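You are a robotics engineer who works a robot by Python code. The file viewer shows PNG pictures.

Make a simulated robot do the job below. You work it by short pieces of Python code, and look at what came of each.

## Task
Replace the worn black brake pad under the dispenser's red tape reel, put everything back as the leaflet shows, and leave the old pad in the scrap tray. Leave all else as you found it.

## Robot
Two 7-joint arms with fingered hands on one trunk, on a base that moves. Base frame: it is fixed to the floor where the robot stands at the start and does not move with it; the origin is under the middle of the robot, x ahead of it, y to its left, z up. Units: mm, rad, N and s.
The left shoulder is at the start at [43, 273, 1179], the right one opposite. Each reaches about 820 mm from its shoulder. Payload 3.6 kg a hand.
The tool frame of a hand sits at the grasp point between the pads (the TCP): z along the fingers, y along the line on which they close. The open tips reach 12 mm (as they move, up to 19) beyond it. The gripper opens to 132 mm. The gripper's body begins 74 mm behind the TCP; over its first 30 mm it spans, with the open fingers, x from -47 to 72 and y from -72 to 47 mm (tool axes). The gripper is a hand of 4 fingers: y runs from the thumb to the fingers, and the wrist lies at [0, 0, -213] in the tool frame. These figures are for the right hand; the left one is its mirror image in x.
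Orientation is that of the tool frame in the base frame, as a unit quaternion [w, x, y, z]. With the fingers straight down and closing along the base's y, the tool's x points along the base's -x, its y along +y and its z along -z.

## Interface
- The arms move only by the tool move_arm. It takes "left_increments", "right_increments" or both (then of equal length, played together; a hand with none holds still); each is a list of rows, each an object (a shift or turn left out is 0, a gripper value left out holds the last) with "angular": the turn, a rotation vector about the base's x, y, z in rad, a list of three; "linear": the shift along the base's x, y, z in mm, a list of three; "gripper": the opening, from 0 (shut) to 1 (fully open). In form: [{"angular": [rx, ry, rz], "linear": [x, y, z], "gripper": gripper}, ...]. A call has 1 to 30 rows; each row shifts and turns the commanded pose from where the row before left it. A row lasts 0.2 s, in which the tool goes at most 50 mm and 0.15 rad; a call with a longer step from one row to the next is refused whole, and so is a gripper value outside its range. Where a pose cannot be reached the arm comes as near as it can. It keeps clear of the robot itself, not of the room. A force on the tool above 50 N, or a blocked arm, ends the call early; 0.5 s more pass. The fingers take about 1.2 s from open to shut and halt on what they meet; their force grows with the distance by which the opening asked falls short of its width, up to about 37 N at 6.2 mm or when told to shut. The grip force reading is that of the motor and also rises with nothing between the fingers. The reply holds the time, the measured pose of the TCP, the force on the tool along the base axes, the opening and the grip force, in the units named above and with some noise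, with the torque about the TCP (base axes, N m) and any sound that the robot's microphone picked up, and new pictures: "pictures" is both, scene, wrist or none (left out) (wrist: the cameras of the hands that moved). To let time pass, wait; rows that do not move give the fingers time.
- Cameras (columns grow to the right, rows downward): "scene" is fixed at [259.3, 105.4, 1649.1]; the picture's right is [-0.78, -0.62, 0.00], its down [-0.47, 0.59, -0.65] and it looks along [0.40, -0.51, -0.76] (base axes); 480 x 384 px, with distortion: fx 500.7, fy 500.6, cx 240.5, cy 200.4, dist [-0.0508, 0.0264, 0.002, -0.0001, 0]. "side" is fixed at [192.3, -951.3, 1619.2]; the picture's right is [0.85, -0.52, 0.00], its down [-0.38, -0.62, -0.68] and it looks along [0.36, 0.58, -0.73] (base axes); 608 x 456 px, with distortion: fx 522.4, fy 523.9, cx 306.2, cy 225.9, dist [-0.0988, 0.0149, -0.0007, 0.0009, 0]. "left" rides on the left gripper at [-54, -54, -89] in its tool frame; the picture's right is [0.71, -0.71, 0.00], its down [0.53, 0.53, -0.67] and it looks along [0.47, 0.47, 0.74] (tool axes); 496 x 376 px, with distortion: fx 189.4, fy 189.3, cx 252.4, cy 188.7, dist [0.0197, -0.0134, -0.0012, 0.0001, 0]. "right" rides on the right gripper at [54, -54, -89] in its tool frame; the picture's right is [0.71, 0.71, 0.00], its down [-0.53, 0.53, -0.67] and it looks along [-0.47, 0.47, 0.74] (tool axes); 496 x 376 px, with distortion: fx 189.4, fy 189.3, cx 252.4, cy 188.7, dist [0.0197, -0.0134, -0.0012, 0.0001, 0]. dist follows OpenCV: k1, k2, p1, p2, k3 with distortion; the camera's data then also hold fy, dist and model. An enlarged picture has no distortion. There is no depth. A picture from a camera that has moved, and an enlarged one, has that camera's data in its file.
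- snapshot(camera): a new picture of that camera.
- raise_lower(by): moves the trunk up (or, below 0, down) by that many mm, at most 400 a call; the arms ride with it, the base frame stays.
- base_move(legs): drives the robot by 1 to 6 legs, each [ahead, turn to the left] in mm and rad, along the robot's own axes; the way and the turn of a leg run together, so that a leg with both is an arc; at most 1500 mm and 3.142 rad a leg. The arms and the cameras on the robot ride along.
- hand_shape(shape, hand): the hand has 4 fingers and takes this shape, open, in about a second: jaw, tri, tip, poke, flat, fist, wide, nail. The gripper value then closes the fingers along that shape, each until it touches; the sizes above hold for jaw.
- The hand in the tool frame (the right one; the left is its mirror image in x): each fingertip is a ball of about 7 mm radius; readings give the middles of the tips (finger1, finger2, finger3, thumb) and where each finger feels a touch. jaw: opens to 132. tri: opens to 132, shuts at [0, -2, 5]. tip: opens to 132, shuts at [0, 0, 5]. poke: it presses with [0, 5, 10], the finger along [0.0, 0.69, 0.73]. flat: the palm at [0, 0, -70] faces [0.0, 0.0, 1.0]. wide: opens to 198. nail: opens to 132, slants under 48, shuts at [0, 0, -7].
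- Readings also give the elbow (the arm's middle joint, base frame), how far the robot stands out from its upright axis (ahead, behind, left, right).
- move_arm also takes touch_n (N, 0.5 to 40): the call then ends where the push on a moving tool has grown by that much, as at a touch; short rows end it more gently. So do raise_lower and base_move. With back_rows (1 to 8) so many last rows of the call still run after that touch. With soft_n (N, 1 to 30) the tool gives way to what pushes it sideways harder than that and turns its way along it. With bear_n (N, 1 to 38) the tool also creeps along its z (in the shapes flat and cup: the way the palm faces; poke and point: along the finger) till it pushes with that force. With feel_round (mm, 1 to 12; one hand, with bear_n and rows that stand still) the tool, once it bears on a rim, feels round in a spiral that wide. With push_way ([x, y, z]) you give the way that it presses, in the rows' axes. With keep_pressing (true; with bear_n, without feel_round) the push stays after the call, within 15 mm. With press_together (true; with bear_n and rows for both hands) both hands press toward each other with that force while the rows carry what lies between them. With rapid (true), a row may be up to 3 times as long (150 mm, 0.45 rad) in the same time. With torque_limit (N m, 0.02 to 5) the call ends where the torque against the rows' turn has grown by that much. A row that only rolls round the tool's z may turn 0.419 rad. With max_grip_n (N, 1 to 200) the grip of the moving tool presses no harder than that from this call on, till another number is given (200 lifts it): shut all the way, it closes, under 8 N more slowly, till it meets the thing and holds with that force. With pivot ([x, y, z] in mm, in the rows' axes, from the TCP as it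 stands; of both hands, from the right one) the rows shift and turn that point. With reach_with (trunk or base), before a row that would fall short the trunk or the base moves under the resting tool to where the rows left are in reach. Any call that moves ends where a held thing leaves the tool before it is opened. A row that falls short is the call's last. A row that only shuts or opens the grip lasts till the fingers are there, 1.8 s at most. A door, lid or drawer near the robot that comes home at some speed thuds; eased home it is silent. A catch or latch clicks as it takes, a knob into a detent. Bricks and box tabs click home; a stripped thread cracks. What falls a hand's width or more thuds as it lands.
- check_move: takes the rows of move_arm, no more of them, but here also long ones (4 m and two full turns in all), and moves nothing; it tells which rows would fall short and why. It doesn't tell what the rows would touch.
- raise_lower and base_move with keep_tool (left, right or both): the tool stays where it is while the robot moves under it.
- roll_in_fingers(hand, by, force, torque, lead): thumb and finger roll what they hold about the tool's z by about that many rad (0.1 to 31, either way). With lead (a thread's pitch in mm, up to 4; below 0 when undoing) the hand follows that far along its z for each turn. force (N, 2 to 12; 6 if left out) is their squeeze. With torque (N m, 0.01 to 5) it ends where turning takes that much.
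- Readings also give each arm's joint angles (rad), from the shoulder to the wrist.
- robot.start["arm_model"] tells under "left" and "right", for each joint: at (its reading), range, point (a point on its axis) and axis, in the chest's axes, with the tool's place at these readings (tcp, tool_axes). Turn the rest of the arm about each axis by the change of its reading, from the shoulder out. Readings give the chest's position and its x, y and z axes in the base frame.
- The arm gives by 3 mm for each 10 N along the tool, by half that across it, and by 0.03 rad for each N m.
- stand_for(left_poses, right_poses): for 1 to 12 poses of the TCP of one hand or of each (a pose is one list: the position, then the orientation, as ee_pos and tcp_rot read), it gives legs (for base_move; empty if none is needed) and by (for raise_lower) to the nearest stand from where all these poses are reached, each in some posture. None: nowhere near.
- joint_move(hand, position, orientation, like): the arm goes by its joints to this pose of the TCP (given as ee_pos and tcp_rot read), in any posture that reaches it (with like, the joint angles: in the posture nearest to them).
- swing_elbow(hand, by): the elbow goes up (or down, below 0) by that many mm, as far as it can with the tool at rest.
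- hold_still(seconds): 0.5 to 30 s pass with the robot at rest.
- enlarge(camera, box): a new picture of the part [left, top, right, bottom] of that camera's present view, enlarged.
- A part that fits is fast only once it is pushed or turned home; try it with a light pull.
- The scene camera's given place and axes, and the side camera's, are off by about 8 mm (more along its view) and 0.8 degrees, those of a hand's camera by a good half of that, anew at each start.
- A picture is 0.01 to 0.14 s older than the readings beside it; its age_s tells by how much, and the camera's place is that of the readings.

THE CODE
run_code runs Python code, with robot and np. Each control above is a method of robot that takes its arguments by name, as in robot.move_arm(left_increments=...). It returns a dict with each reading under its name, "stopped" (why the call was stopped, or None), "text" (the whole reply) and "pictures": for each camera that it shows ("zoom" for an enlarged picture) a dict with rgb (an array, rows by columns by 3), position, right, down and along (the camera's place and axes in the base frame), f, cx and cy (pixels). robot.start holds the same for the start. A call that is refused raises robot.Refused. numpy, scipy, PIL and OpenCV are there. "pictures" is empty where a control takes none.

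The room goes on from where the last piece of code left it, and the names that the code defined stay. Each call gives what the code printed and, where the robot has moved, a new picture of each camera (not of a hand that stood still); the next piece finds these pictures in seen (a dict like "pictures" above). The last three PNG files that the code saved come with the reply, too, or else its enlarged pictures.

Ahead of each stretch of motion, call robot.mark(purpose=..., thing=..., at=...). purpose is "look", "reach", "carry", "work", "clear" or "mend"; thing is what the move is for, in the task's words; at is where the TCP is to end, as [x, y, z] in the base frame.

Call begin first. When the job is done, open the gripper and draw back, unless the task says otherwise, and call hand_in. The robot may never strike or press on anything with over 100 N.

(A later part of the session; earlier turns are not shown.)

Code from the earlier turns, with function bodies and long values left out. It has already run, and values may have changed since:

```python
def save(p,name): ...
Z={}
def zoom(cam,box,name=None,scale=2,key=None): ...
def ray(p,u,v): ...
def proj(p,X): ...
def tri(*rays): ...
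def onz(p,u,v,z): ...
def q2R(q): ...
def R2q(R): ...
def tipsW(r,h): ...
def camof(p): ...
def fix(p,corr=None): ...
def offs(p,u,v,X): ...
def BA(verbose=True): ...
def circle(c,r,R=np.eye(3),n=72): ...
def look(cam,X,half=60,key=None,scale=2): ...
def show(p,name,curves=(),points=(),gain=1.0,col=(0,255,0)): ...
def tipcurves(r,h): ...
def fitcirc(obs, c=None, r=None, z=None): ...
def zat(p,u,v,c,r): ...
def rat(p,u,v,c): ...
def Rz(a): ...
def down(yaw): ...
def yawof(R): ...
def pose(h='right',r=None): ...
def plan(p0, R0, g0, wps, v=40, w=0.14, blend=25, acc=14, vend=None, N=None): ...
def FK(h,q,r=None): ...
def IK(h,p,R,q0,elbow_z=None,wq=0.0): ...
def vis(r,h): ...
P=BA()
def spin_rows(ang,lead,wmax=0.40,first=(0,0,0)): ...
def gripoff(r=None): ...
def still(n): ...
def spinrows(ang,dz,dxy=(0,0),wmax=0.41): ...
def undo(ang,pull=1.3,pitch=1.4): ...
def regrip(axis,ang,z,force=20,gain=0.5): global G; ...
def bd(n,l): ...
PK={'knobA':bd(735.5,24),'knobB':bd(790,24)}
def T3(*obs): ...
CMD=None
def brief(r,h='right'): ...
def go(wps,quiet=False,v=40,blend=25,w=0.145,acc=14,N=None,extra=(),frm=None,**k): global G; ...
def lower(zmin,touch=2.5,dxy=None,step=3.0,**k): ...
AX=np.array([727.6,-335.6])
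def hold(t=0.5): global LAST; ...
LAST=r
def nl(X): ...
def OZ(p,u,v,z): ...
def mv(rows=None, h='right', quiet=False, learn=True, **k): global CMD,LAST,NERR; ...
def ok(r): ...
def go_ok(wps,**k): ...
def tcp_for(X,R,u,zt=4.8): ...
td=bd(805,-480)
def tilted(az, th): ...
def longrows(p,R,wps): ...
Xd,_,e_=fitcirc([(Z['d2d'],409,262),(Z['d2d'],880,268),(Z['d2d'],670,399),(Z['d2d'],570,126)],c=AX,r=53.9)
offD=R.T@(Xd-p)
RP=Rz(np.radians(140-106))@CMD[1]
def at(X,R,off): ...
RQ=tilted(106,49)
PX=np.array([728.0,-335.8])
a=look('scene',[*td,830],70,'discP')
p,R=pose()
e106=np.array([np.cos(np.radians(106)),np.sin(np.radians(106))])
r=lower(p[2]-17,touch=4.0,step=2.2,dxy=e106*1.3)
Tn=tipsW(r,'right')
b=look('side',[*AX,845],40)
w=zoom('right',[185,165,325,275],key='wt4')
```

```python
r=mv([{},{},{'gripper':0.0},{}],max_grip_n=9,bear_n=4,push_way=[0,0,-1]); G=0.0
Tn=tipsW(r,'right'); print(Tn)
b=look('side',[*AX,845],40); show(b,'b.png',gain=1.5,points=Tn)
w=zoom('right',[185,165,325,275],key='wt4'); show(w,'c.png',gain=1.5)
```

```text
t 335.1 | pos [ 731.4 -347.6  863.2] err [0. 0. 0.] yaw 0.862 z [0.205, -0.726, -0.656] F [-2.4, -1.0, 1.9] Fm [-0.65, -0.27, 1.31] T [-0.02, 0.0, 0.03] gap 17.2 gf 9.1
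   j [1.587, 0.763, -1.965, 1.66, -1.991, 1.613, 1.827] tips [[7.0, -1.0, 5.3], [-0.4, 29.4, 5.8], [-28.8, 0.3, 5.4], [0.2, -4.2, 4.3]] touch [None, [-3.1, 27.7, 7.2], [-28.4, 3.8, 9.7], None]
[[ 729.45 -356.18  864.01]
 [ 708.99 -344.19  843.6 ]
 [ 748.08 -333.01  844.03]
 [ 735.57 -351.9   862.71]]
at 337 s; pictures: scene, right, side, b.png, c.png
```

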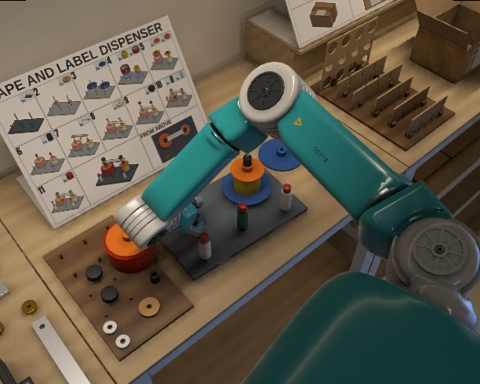

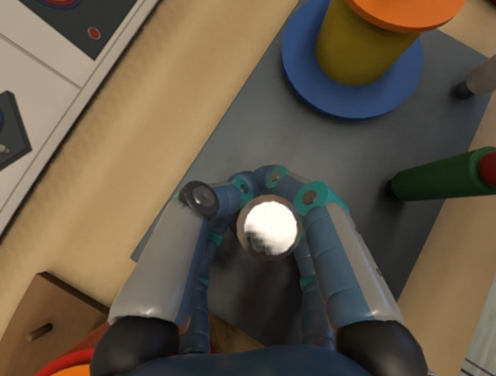

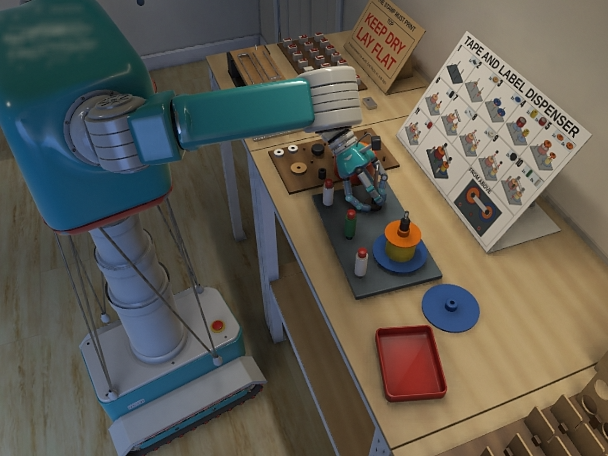

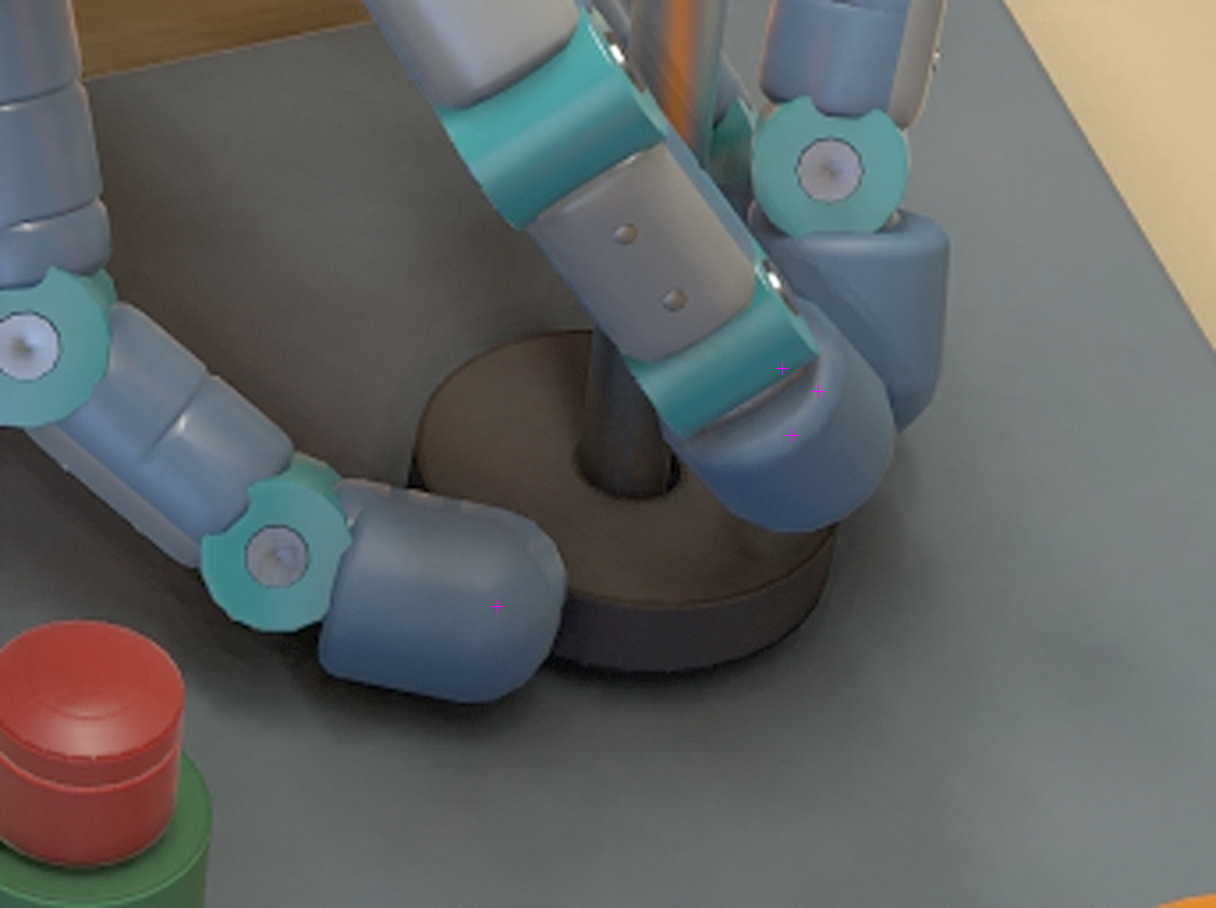

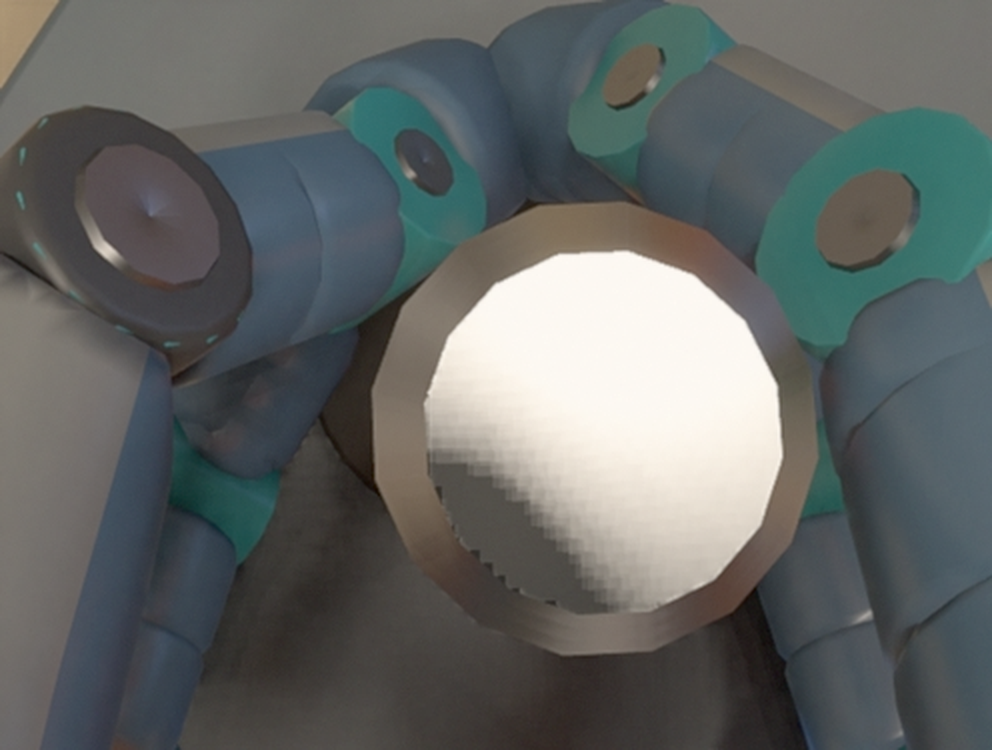

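```python
import inspect
robot.mark(purpose='carry',thing='old black brake pad',at=[731.4,-347.6,883])
r=mv([{'linear':[0,0,2.5]}]*8+[{},{}],touch_n=6)
p=look('side',[728,-336,860],60,key='pl1'); show(p,'a.png',gain=1.5)
p=look('scene',[728,-336,860],60,key='pl2'); show(p,'b.png',gain=1.5)
print(tipsW(r,'right'))
```

```text
t 340.4 | pos [ 730.3 -347.5  884.4] err [-1.1  0.1  1.2] yaw 0.865 z [0.204, -0.726, -0.657] F [-2.7, -0.1, -3.2] Fm [-2.08, -0.17, -2.23] T [-0.03, 0.0, 0.04] gap 16.7 gf 9.2
   j [1.62, 0.789, -1.953, 1.689, -1.97, 1.635, 1.81] tips [[7.0, -1.0, 5.3], [-0.4, 29.4, 5.8], [-28.8, 0.3, 5.4], [0.2, -4.2, 4.3]] touch [None, [-2.7, 28.3, 7.0], [-29.1, 4.4, 11.6], None]
[[ 728.37 -356.08  885.22]
 [ 707.82 -344.12  864.87]
 [ 746.89 -332.88  865.17]
 [ 734.48 -351.8   883.9 ]]
at 342 s; pictures: scene, right, side, a.png, b.png
```

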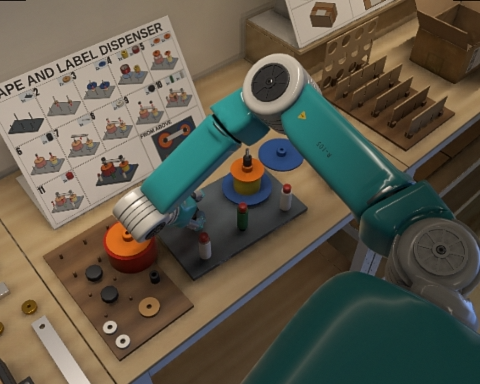

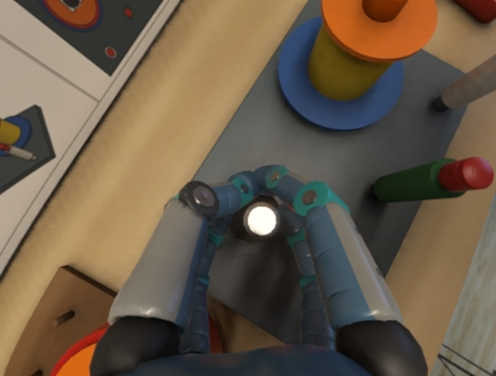

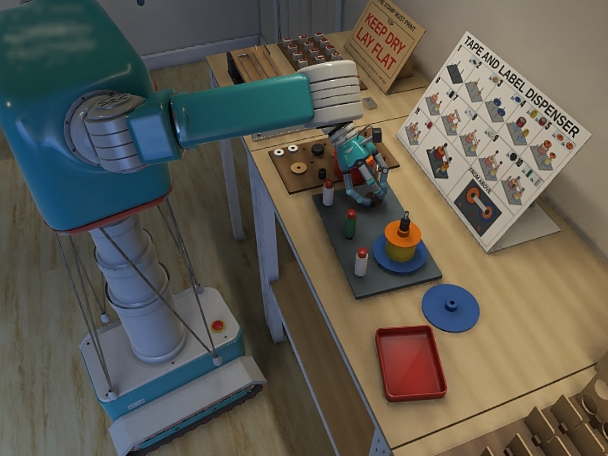

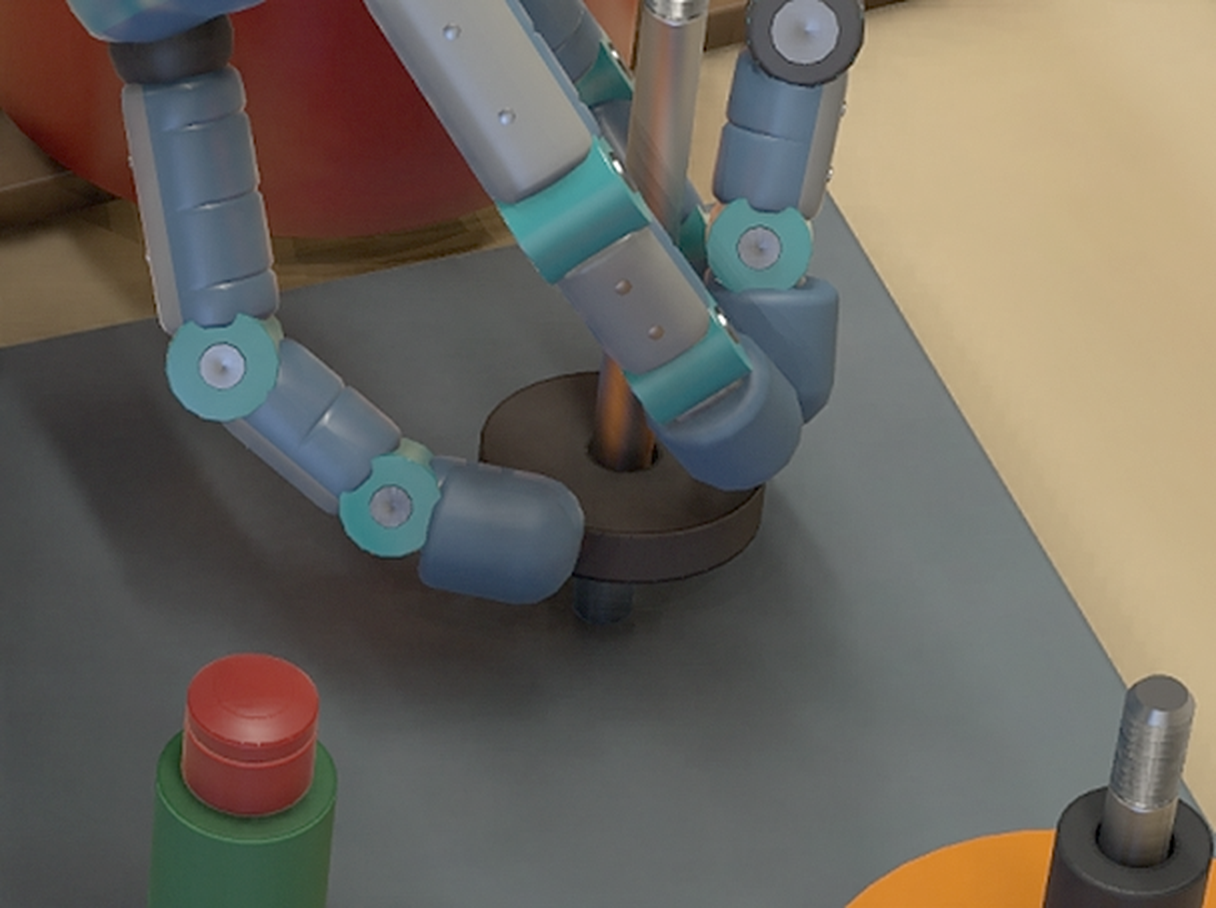

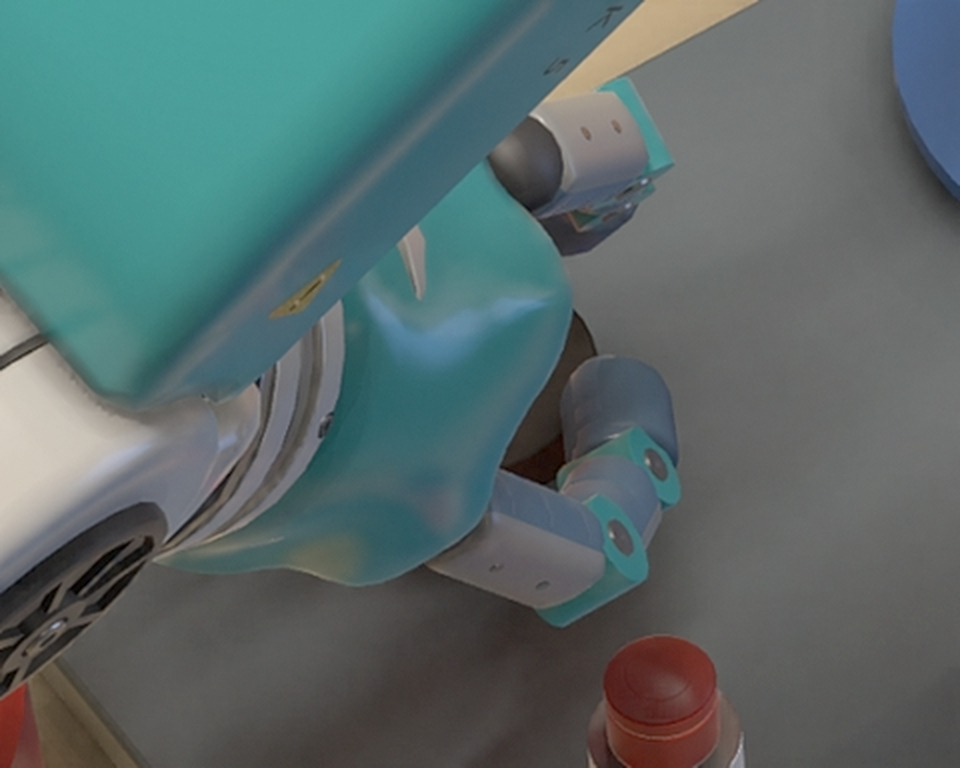

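```python
robot.mark(purpose='carry',thing='old black brake pad',at=[730.8,-347.6,1000])
rows=[{'linear':[-0.6,0,2.5]}]+[{'linear':[0,0,5]}]*22
r=mv(rows,touch_n=6)
p=look('side',[728,-336,965],70,key='pl1'); show(p,'a.png',gain=1.5)
print(tipsW(r,'right'))
```

```text
t 348.6 | pos [ 729.2 -346.8  996.5] err [-0.8  0.4  0.4] yaw 0.862 z [0.204, -0.727, -0.655] F [0.0, 0.6, -0.1] Fm None T [-0.02, 0.0, 0.01] gap 16.8 gf 8.8
   j [1.812, 0.927, -1.868, 1.796, -1.85, 1.766, 1.682] tips [[7.0, -1.0, 5.3], [0.2, 29.1, 5.2], [-30.4, 0.1, 5.2], [0.2, -4.2, 4.3]] touch [None, [-3.9, 28.7, 11.1], [-29.6, 4.1, 11.7], None]
[[ 727.25 -355.38  997.33]
 [ 706.55 -343.45  977.8 ]
 [ 746.85 -331.12  976.65]
 [ 733.37 -351.1   996.01]]
at 350 s; pictures: scene, right, side, a.png
```

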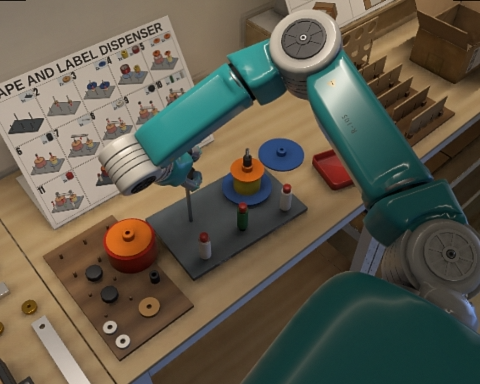

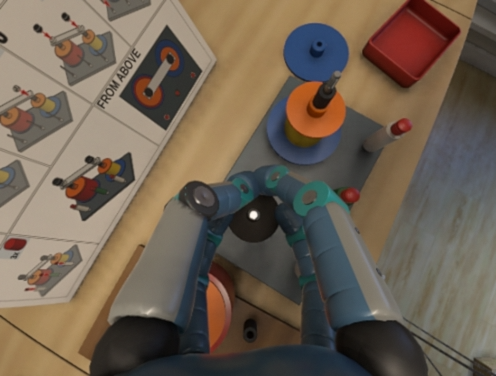

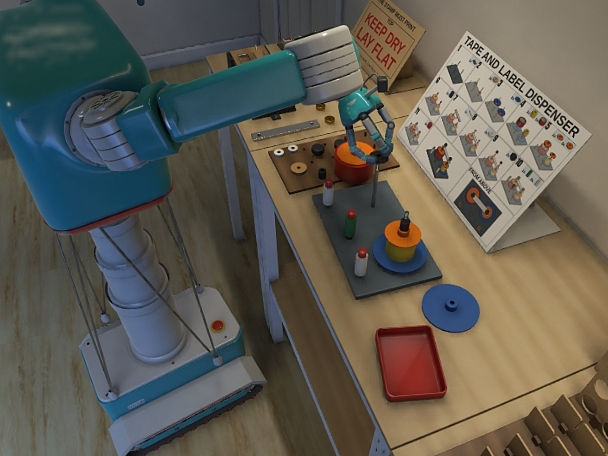

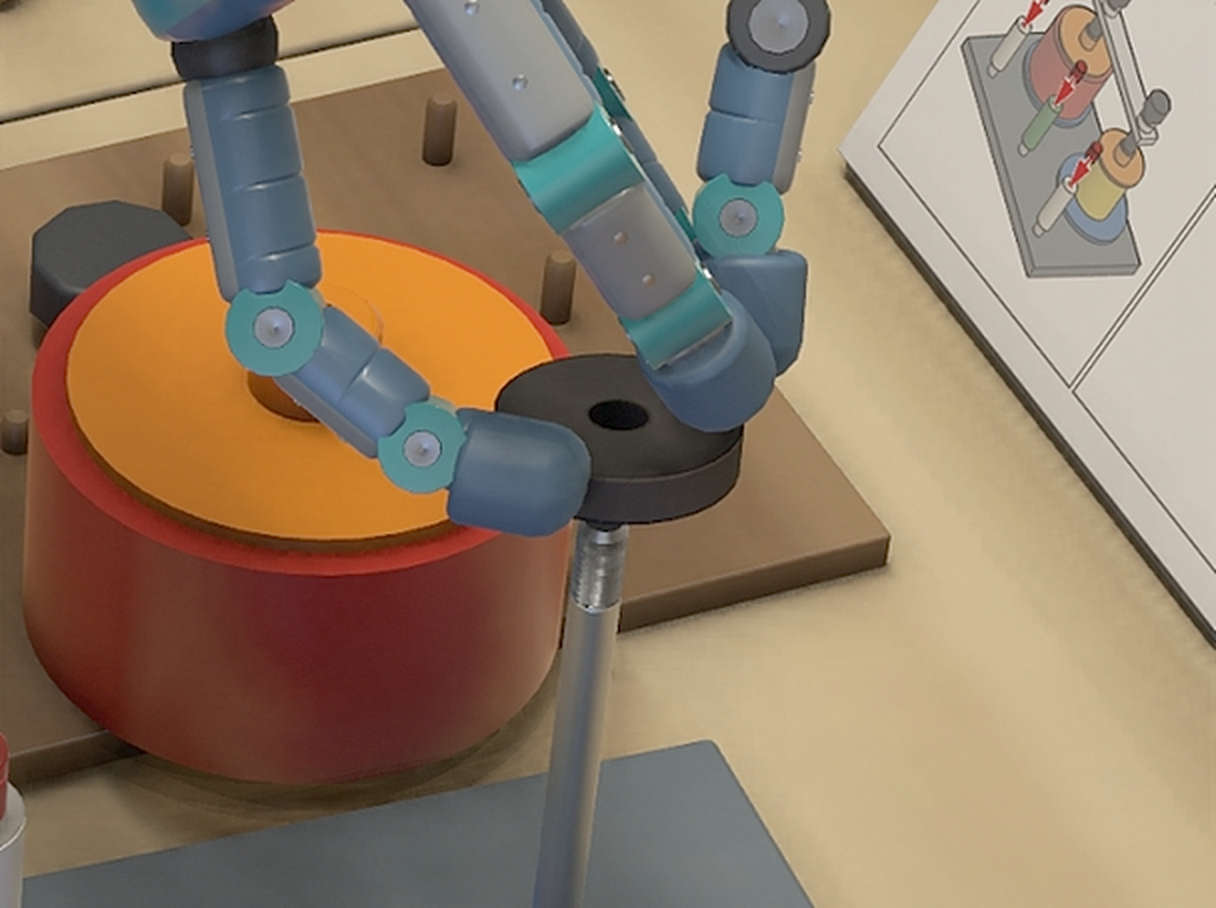

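```python
p=zoom('right',[213,185,293,245],'a.png',key='oldpad_hand')
PK['oldpad_ref']=(pose(),CMD)
p=look('side',[561,-674,830],110,key='tray2'); show(p,'b.png')
p=look('scene',[680,-140,830],110,key='brd2'); show(p,'c.png')
pp,RR=pose()
X=OZ(Z['pl1'],618,414,976)
print(X)
print(P.keys(),PK.keys())
```

```text
[ 727.74 -336.67  976.  ]
dict_keys(['knobA', 'knobB', 'pad', 'peg_s1', 'peg_s2', 'peg_s3', 'peg_s4', 'peg_l1', 'peg_l2', 'peg_l3', 'peg_l4', 'peg_l5', 'board_c1', 'board_c2', 'board_c3', 'capW1', 'capG', 'capW2', 'bar_c1', 'bar_c2', 'plate_c', 'leafTR', 'leafBR']) dict_keys(['knobA', 'knobB', 'knobA_at', 'knobB_at', 'washA_tcp', 'washB_tcp', 'bar_grip', 'bar_tcp', 'spacer_at', 'reel_at', 'disc_tcp', 'oldpad_ref'])
at 353 s; pictures: a.png, b.png, c.png
```

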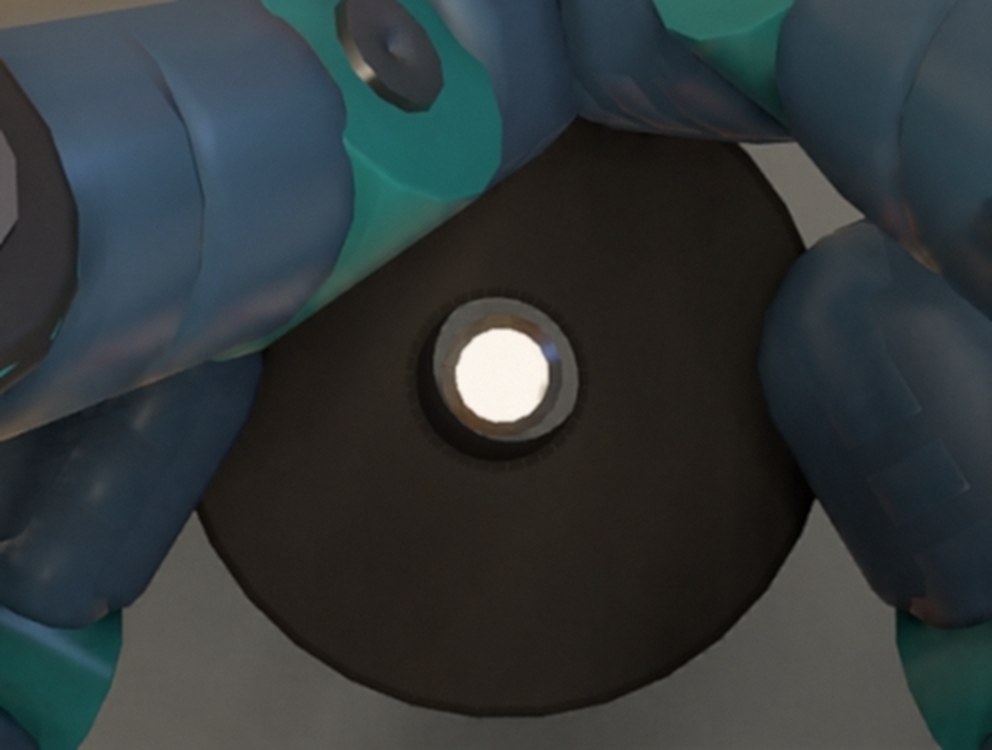

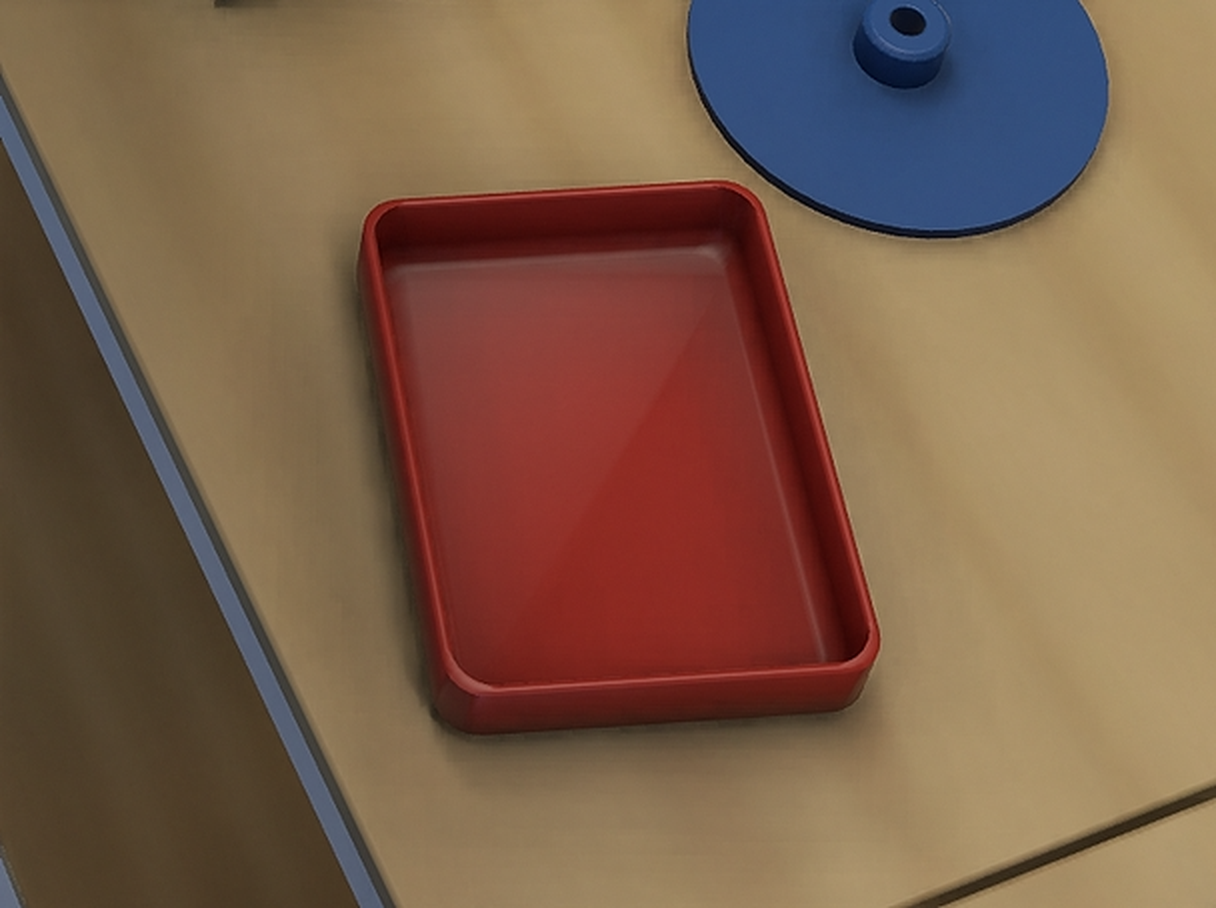

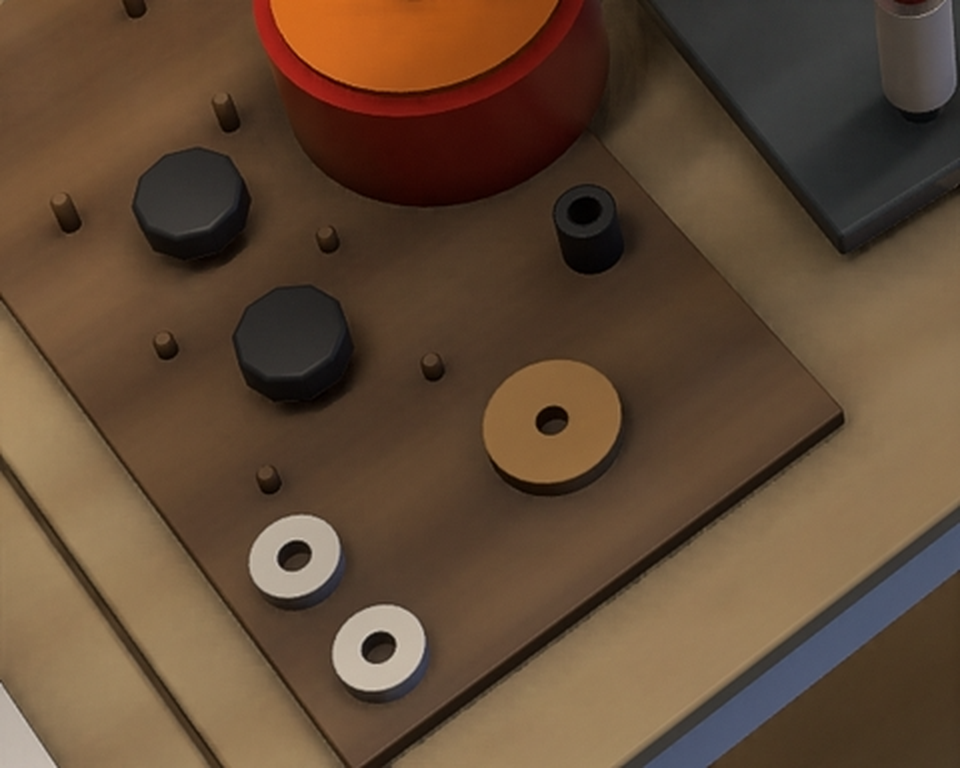

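```python
offP=RQ.T@np.array([-1.9,10.3,-28.3])   # pad's bottom centre in the tool frame
RT=tilted(122,49)
e=np.array([np.cos(np.radians(122)),np.sin(np.radians(122)),0])
Xt=np.array([561,-674,0])-6*e
wps=[(at([690,-415,992],tilted(110,49),offP),tilted(110,49),None),(at([Xt[0]+8,Xt[1]+20,960],RT,offP),RT,None),(at([Xt[0],Xt[1],880],RT,offP),RT,None,25),(at([Xt[0],Xt[1],845],RT,offP),RT,None,18)]
c=robot.check_move(right_increments=longrows(*CMD,wps+[(at([Xt[0],Xt[1],822],RT,offP),RT)])); print(c['text'][:600])
if 'short' not in c['text'].split('clock')[0] or 'no row' in c['text'] or 'all' in c['text'][:80]:
    print('go')
print(wps[-1][0])
```

```text
every row is in reach
right fingertips at the last pose, as now bent (base frame): [[569.0, -697.0, 851.0], [547.0, -691.0, 832.0], [582.0, -668.0, 832.0], [574.0, -691.0, 850.0]]
go
[ 568.84 -688.47  873.3 ]
at 356 s; pictures: scene, side
```

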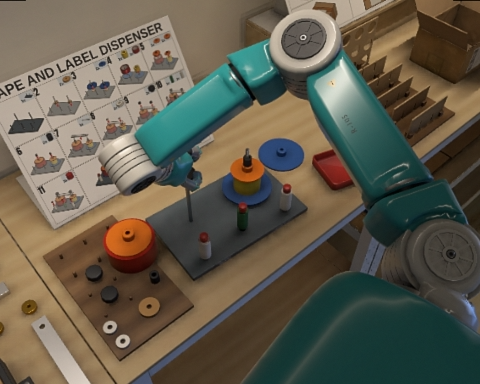

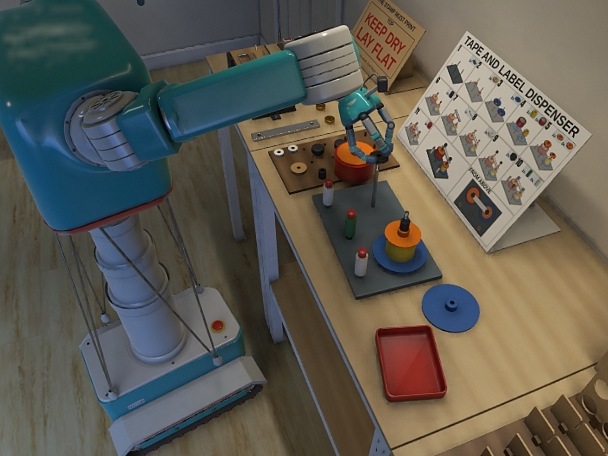

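```python
robot.mark(purpose='carry',thing='old black brake pad',at=at([Xt[0],Xt[1],823],RT,offP).tolist())
r=go(wps,v=35,acc=10,blend=35)
p=look('side',[561,-674,840],90,key='tray3'); show(p,'b.png',gain=1.3)
```

```text
t 361.0 | pos [ 568.5 -687.5  873.2] err [-0.23  0.64 -0.07] yaw 1.133 z [0.399, -0.64, -0.656] F [0.8, 0.4, 0.1] Fm None T [-0.02, -0.03, -0.01] gap 16.8 gf 8.9
   j [1.445, 1.874, -2.246, 1.998, -2.806, 0.908, 1.442] tips [[7.0, -1.0, 5.3], [0.2, 29.1, 5.2], [-30.4, 0.1, 5.2], [0.2, -4.2, 4.3]] touch [None, [-4.4, 28.6, 11.3], [-29.0, 3.5, 11.7], None]
at 362 s; pictures: scene, right, side, b.png
```

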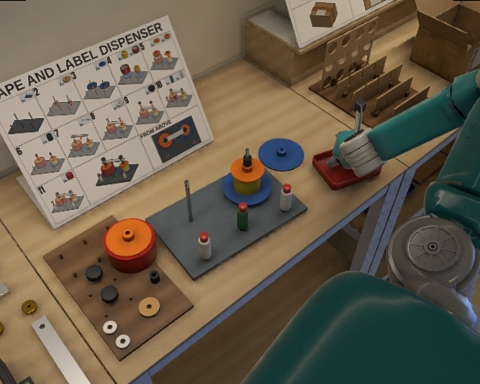

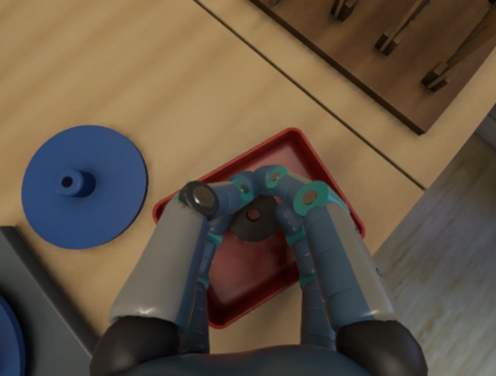

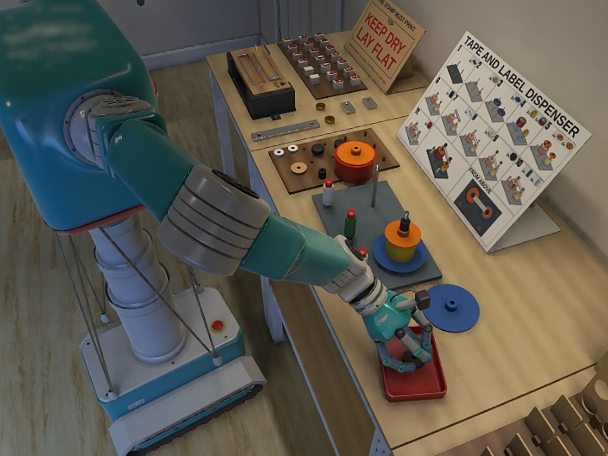

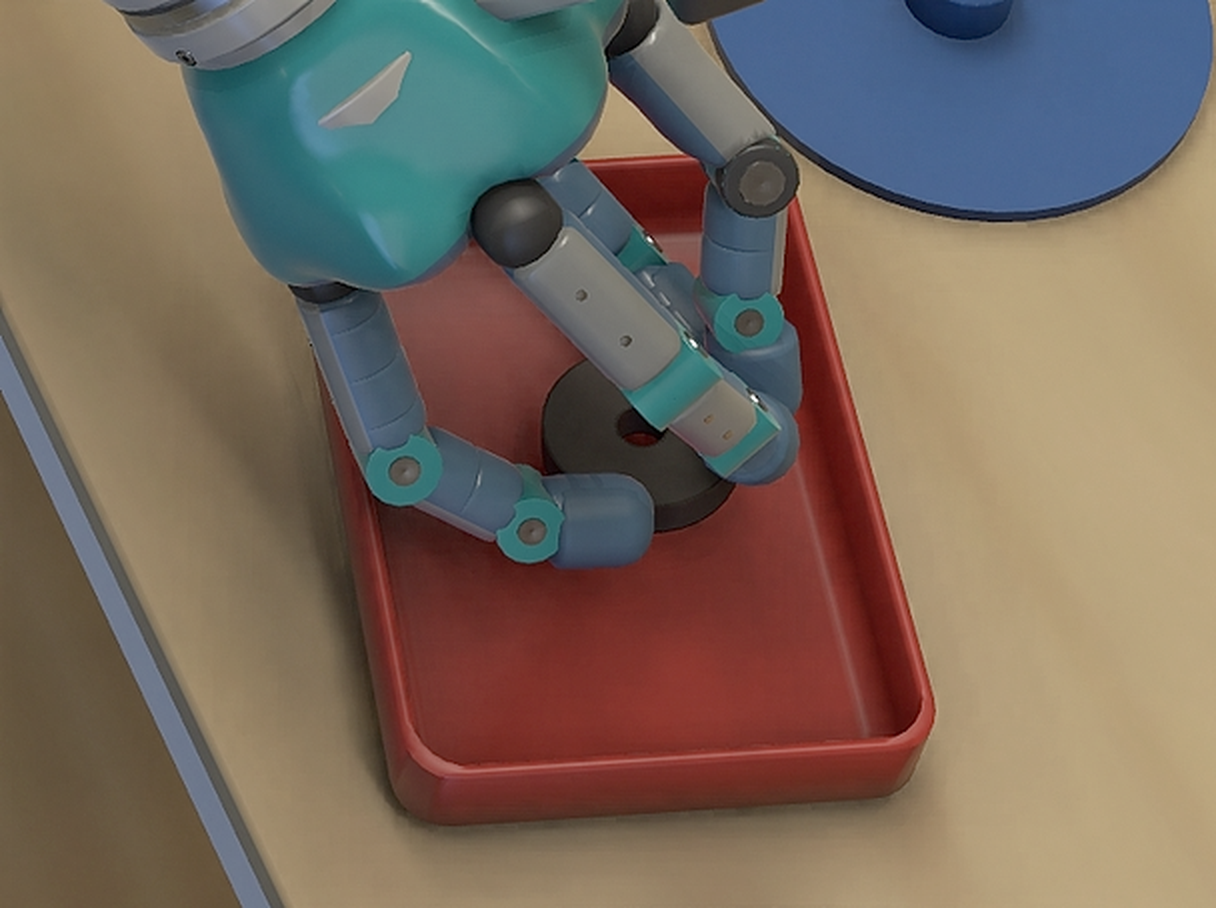

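```python
r=lower(848.5,touch=2.0,dxy=(2,-2),step=3)
p=look('side',[561,-674,840],90,key='tray3'); show(p,'b.png',gain=1.3)
print(tipsW(r,'right'))
```

```text
t 366.3 | pos [ 570.9 -689.5  855. ] err [0. 0. 0.] yaw 1.135 z [0.4, -0.64, -0.657] F [-0.2, 0.2, 2.0] Fm None T [0.06, 0.05, 0.0] gap 16.8 gf 8.9
   j [1.314, 1.824, -2.155, 1.96, -2.834, 0.895, 1.503] tips [[7.0, -1.0, 5.3], [0.2, 29.1, 5.2], [-30.4, 0.1, 5.2], [0.2, -4.2, 4.3]] touch [None, [-4.0, 27.6, 10.9], [-29.0, 3.8, 10.9], None]
   STOP stopped in row 9 (right hand): the force on the tool changed by as much as was asked; the commanded pose now lies on the row's line, as far along as the tool got
[[ 571.36 -698.29  855.77]
 [ 548.35 -692.31  836.1 ]
 [ 583.77 -669.47  835.4 ]
 [ 576.09 -692.5   854.53]]
at 367 s; pictures: scene, right, side, b.png
```

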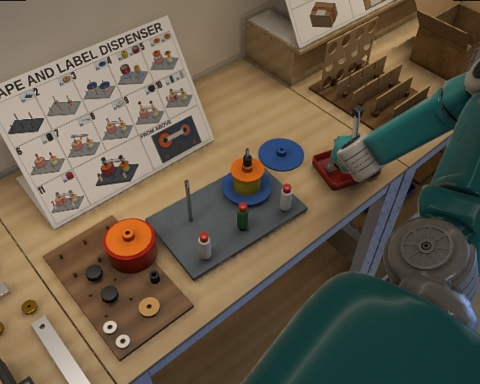

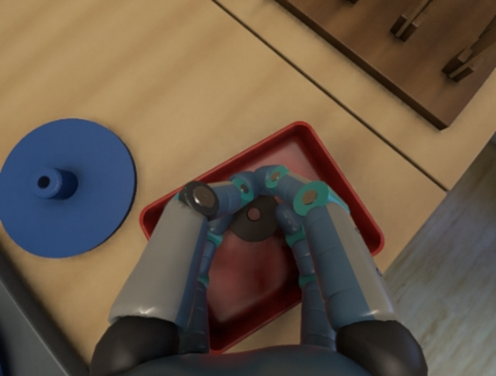

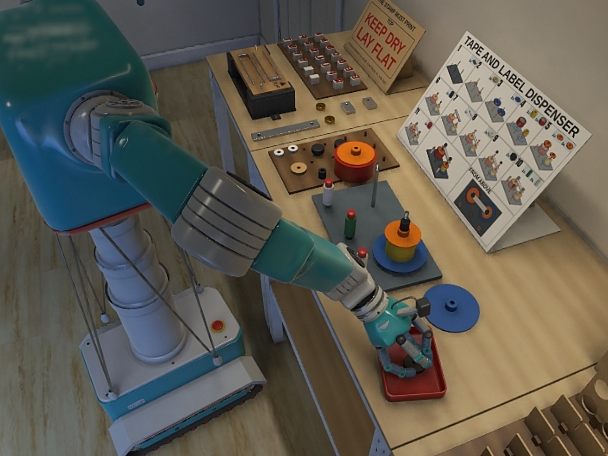

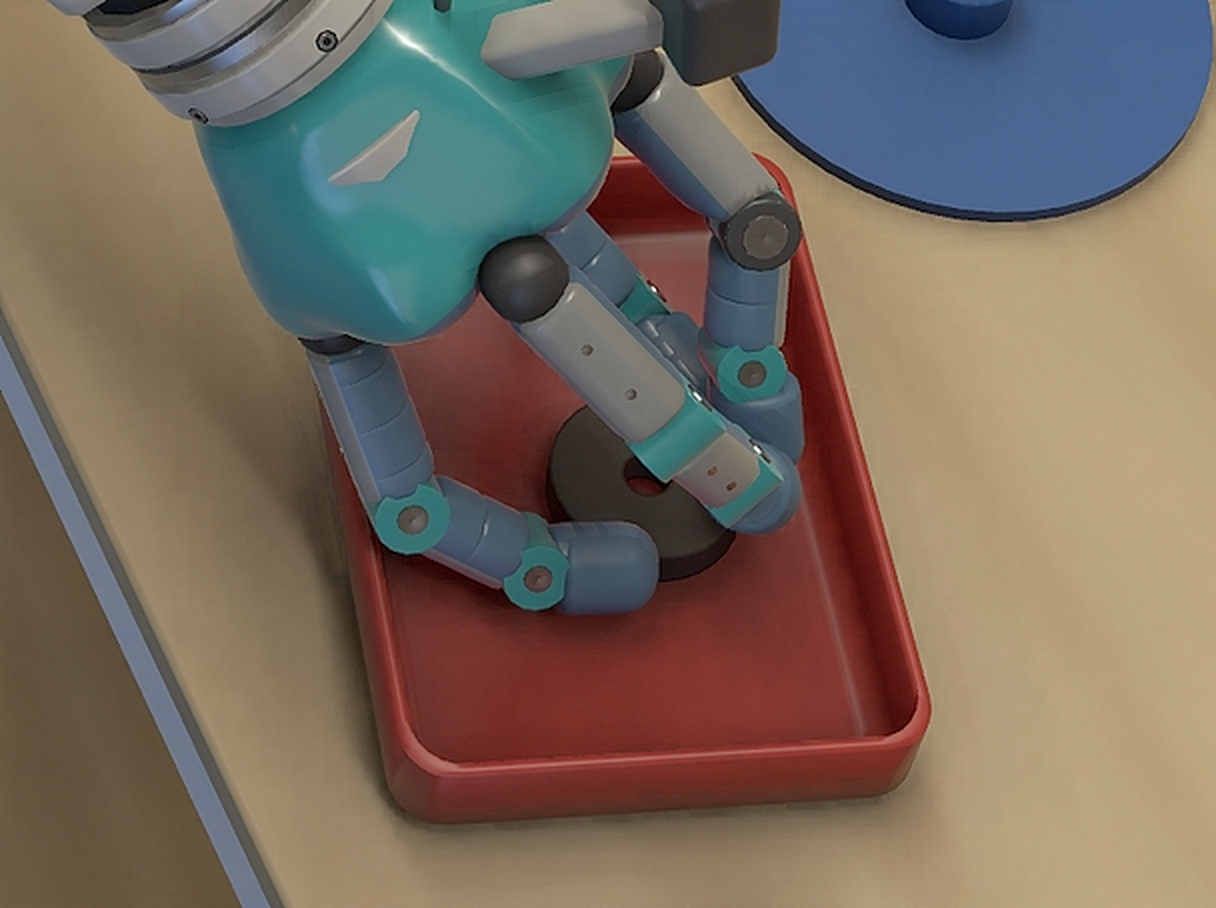

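```python
robot.mark(purpose='clear',thing='old black brake pad',at=[576,-692,920])
r=mv([{'linear':[3.5,-2,1]},{'linear':[2,-1,0]},{'gripper':58/132}]); G=58/132
p=look('side',[561,-674,840],90,key='tray3'); show(p,'b.png',gain=1.3)
Xp=OZ(Z['brd2'],552,420,836.5); print('new pad',Xp,P['pad'])
for az in [140,150,160,170,180]:
    R=tilted(az,49); T=tcp_for([Xp[0],Xp[1],835.5],R,24.5)
    c=robot.check_move(right_increments=longrows(*CMD,[(CMD[0]+[0,0,130],None),([650,-400,1020],tilted((az+122)/2,49)),(T+[0,0,130],R),(T,R)])); print(az,T,c['text'][:300])
```

```text
t 369.7 | pos [ 577.8 -692.7  856.2] err [ 0.7 -0.1  0.1] yaw 1.132 z [0.4, -0.641, -0.655] F [0.2, -0.9, 0.2] Fm None T [0.0, 0.01, 0.02] gap 57.9 gf 0.0
   j [1.316, 1.815, -2.15, 1.939, -2.82, 0.885, 1.492] tips [[35.1, -0.1, 5.7], [0.1, 36.4, 4.7], [-35.3, -0.4, 4.8], [0.8, -35.8, 4.3]] touch None
new pad [ 654.94 -141.75  836.5 ] [ 654.99 -141.67  836.49]
140 [ 664.48 -149.75  857.14] every row is in reach
right fingertips at the last pose, as now bent (base frame): [[663.0, -182.0, 873.0], [638.0, -162.0, 835.0], [670.0, -123.0, 835.0], [696.0, -144.0, 873.0]]
150 [ 665.73 -147.98  857.14] every row is in reach
right fingertips at the last pose, as now bent (base frame): [[670.0, -180.0, 873.0], [641.0, -164.0, 835.0], [667.0, -120.0, 835.0], [696.0, -137.0, 873.0]]
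160 [ 666.64 -146.01  857.14] every row is in reach
right fingertips at the last pose, as now bent (base frame): [[676.0, -177.0, 873.0], [645.0, -166.0, 835.0], [663.0, -118.0, 835.0], [694.0, -130.0, 873.0]]
170 [ 667.21 -143.91  857.14] every row is in reach
right fingertips at the last pose, as now bent (base frame): [[682.0, -172.0, 873.0], [650.0, -167.0, 835.0], [658.0, -117.0, 835.0], [691.0, -123.0, 873.0]]
180 [ 667.39 -141.75  857.14] right hand would fall short: row 3, 4 (row 3: joint 1, 2 at its end (1 is at the shoulder); short by 121.0 mm and 0.244 rad; another posture of the arm reaches the last pose; with reach_with the robot looks for a place from which the rows are in reach)
right fingertips at the last pose, as now bent
at 370 s; pictures: scene, right, side, b.png
```

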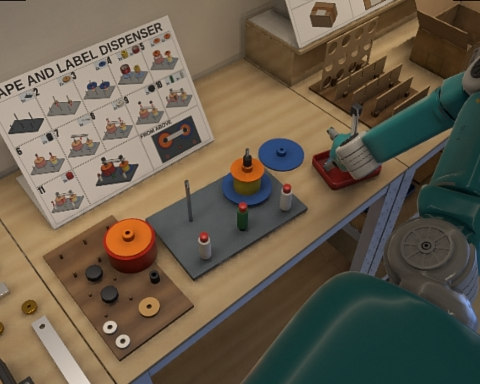

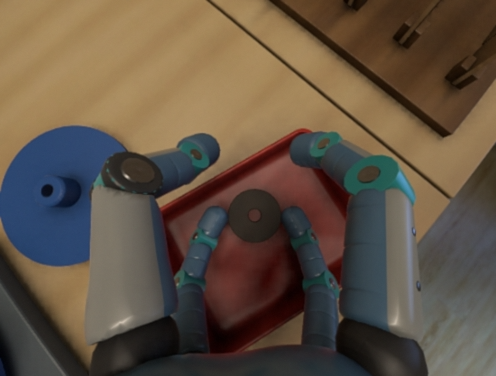

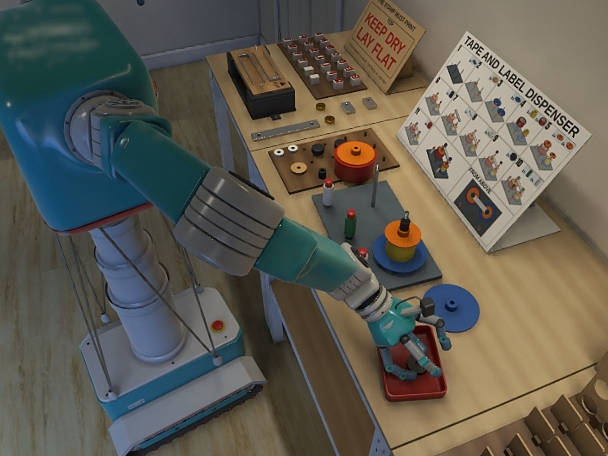

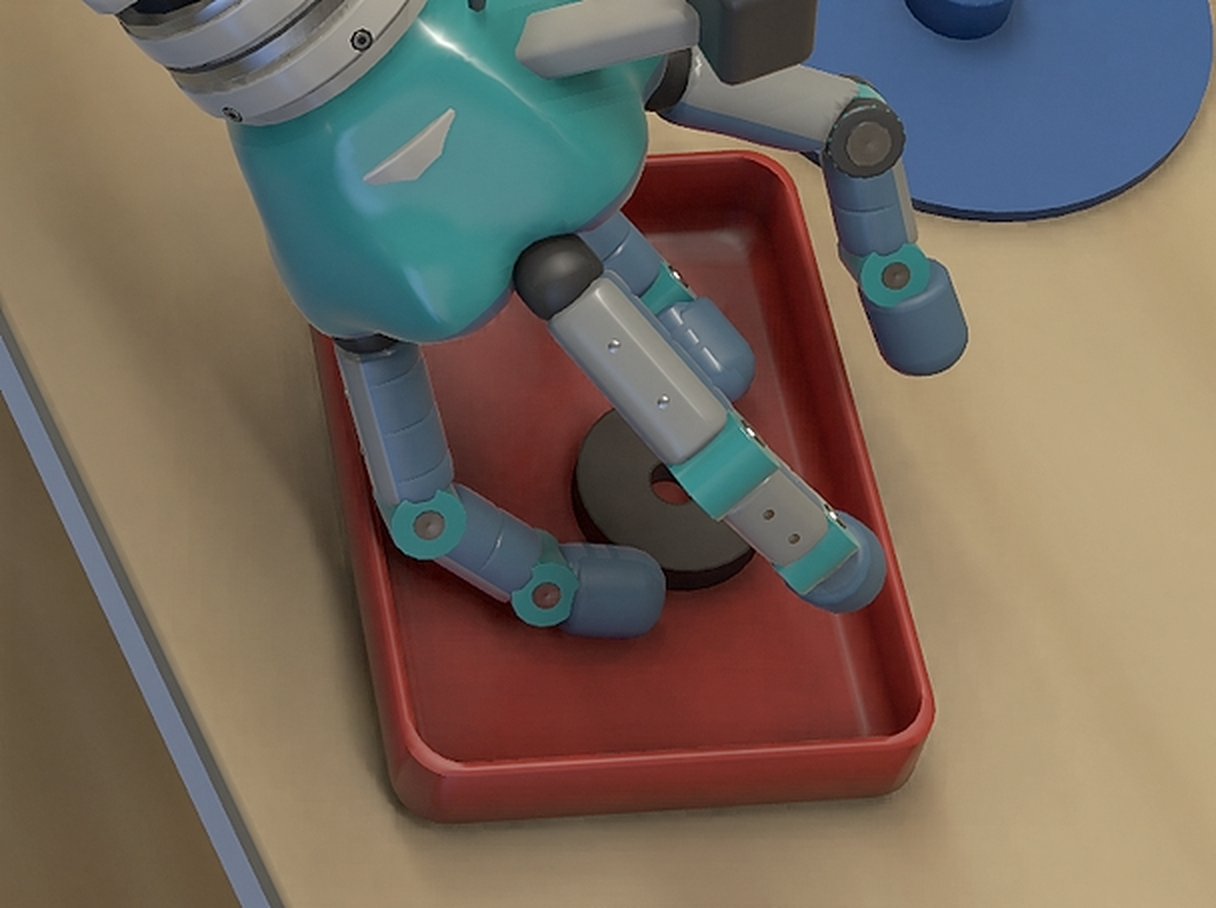

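```python
RN=tilted(160,49); TN=tcp_for([Xp[0],Xp[1],835.5],RN,24.5)
robot.mark(purpose='reach',thing='new tan brake pad',at=(TN+[0,0,3]).tolist())
wps=[(CMD[0]+[0,0,135],None,58/132),([630,-380,1000],tilted(140,49),62/132),(TN+[0,0,120],RN,66/132),(TN+[0,0,22],RN,66/132,25)]
c=robot.check_move(right_increments=longrows(*CMD,wps)); print(c['text'][:100])
if c['text'].startswith('every row'):
    go_ok(wps,v=45,blend=45)
    print(tipsW(LAST,'right'))
    p=zoom('right',[190,160,320,260],key='np1'); show(p,'a.png')
    p=look('side',[655,-142,845],70,key='np2'); show(p,'b.png',gain=1.3)
```

```text
right hand would fall short: row 3, 4 (row 3: joint 1, 2 at its end (1 is at the shoulder); short by
at 370 s; pictures: scene, side
```

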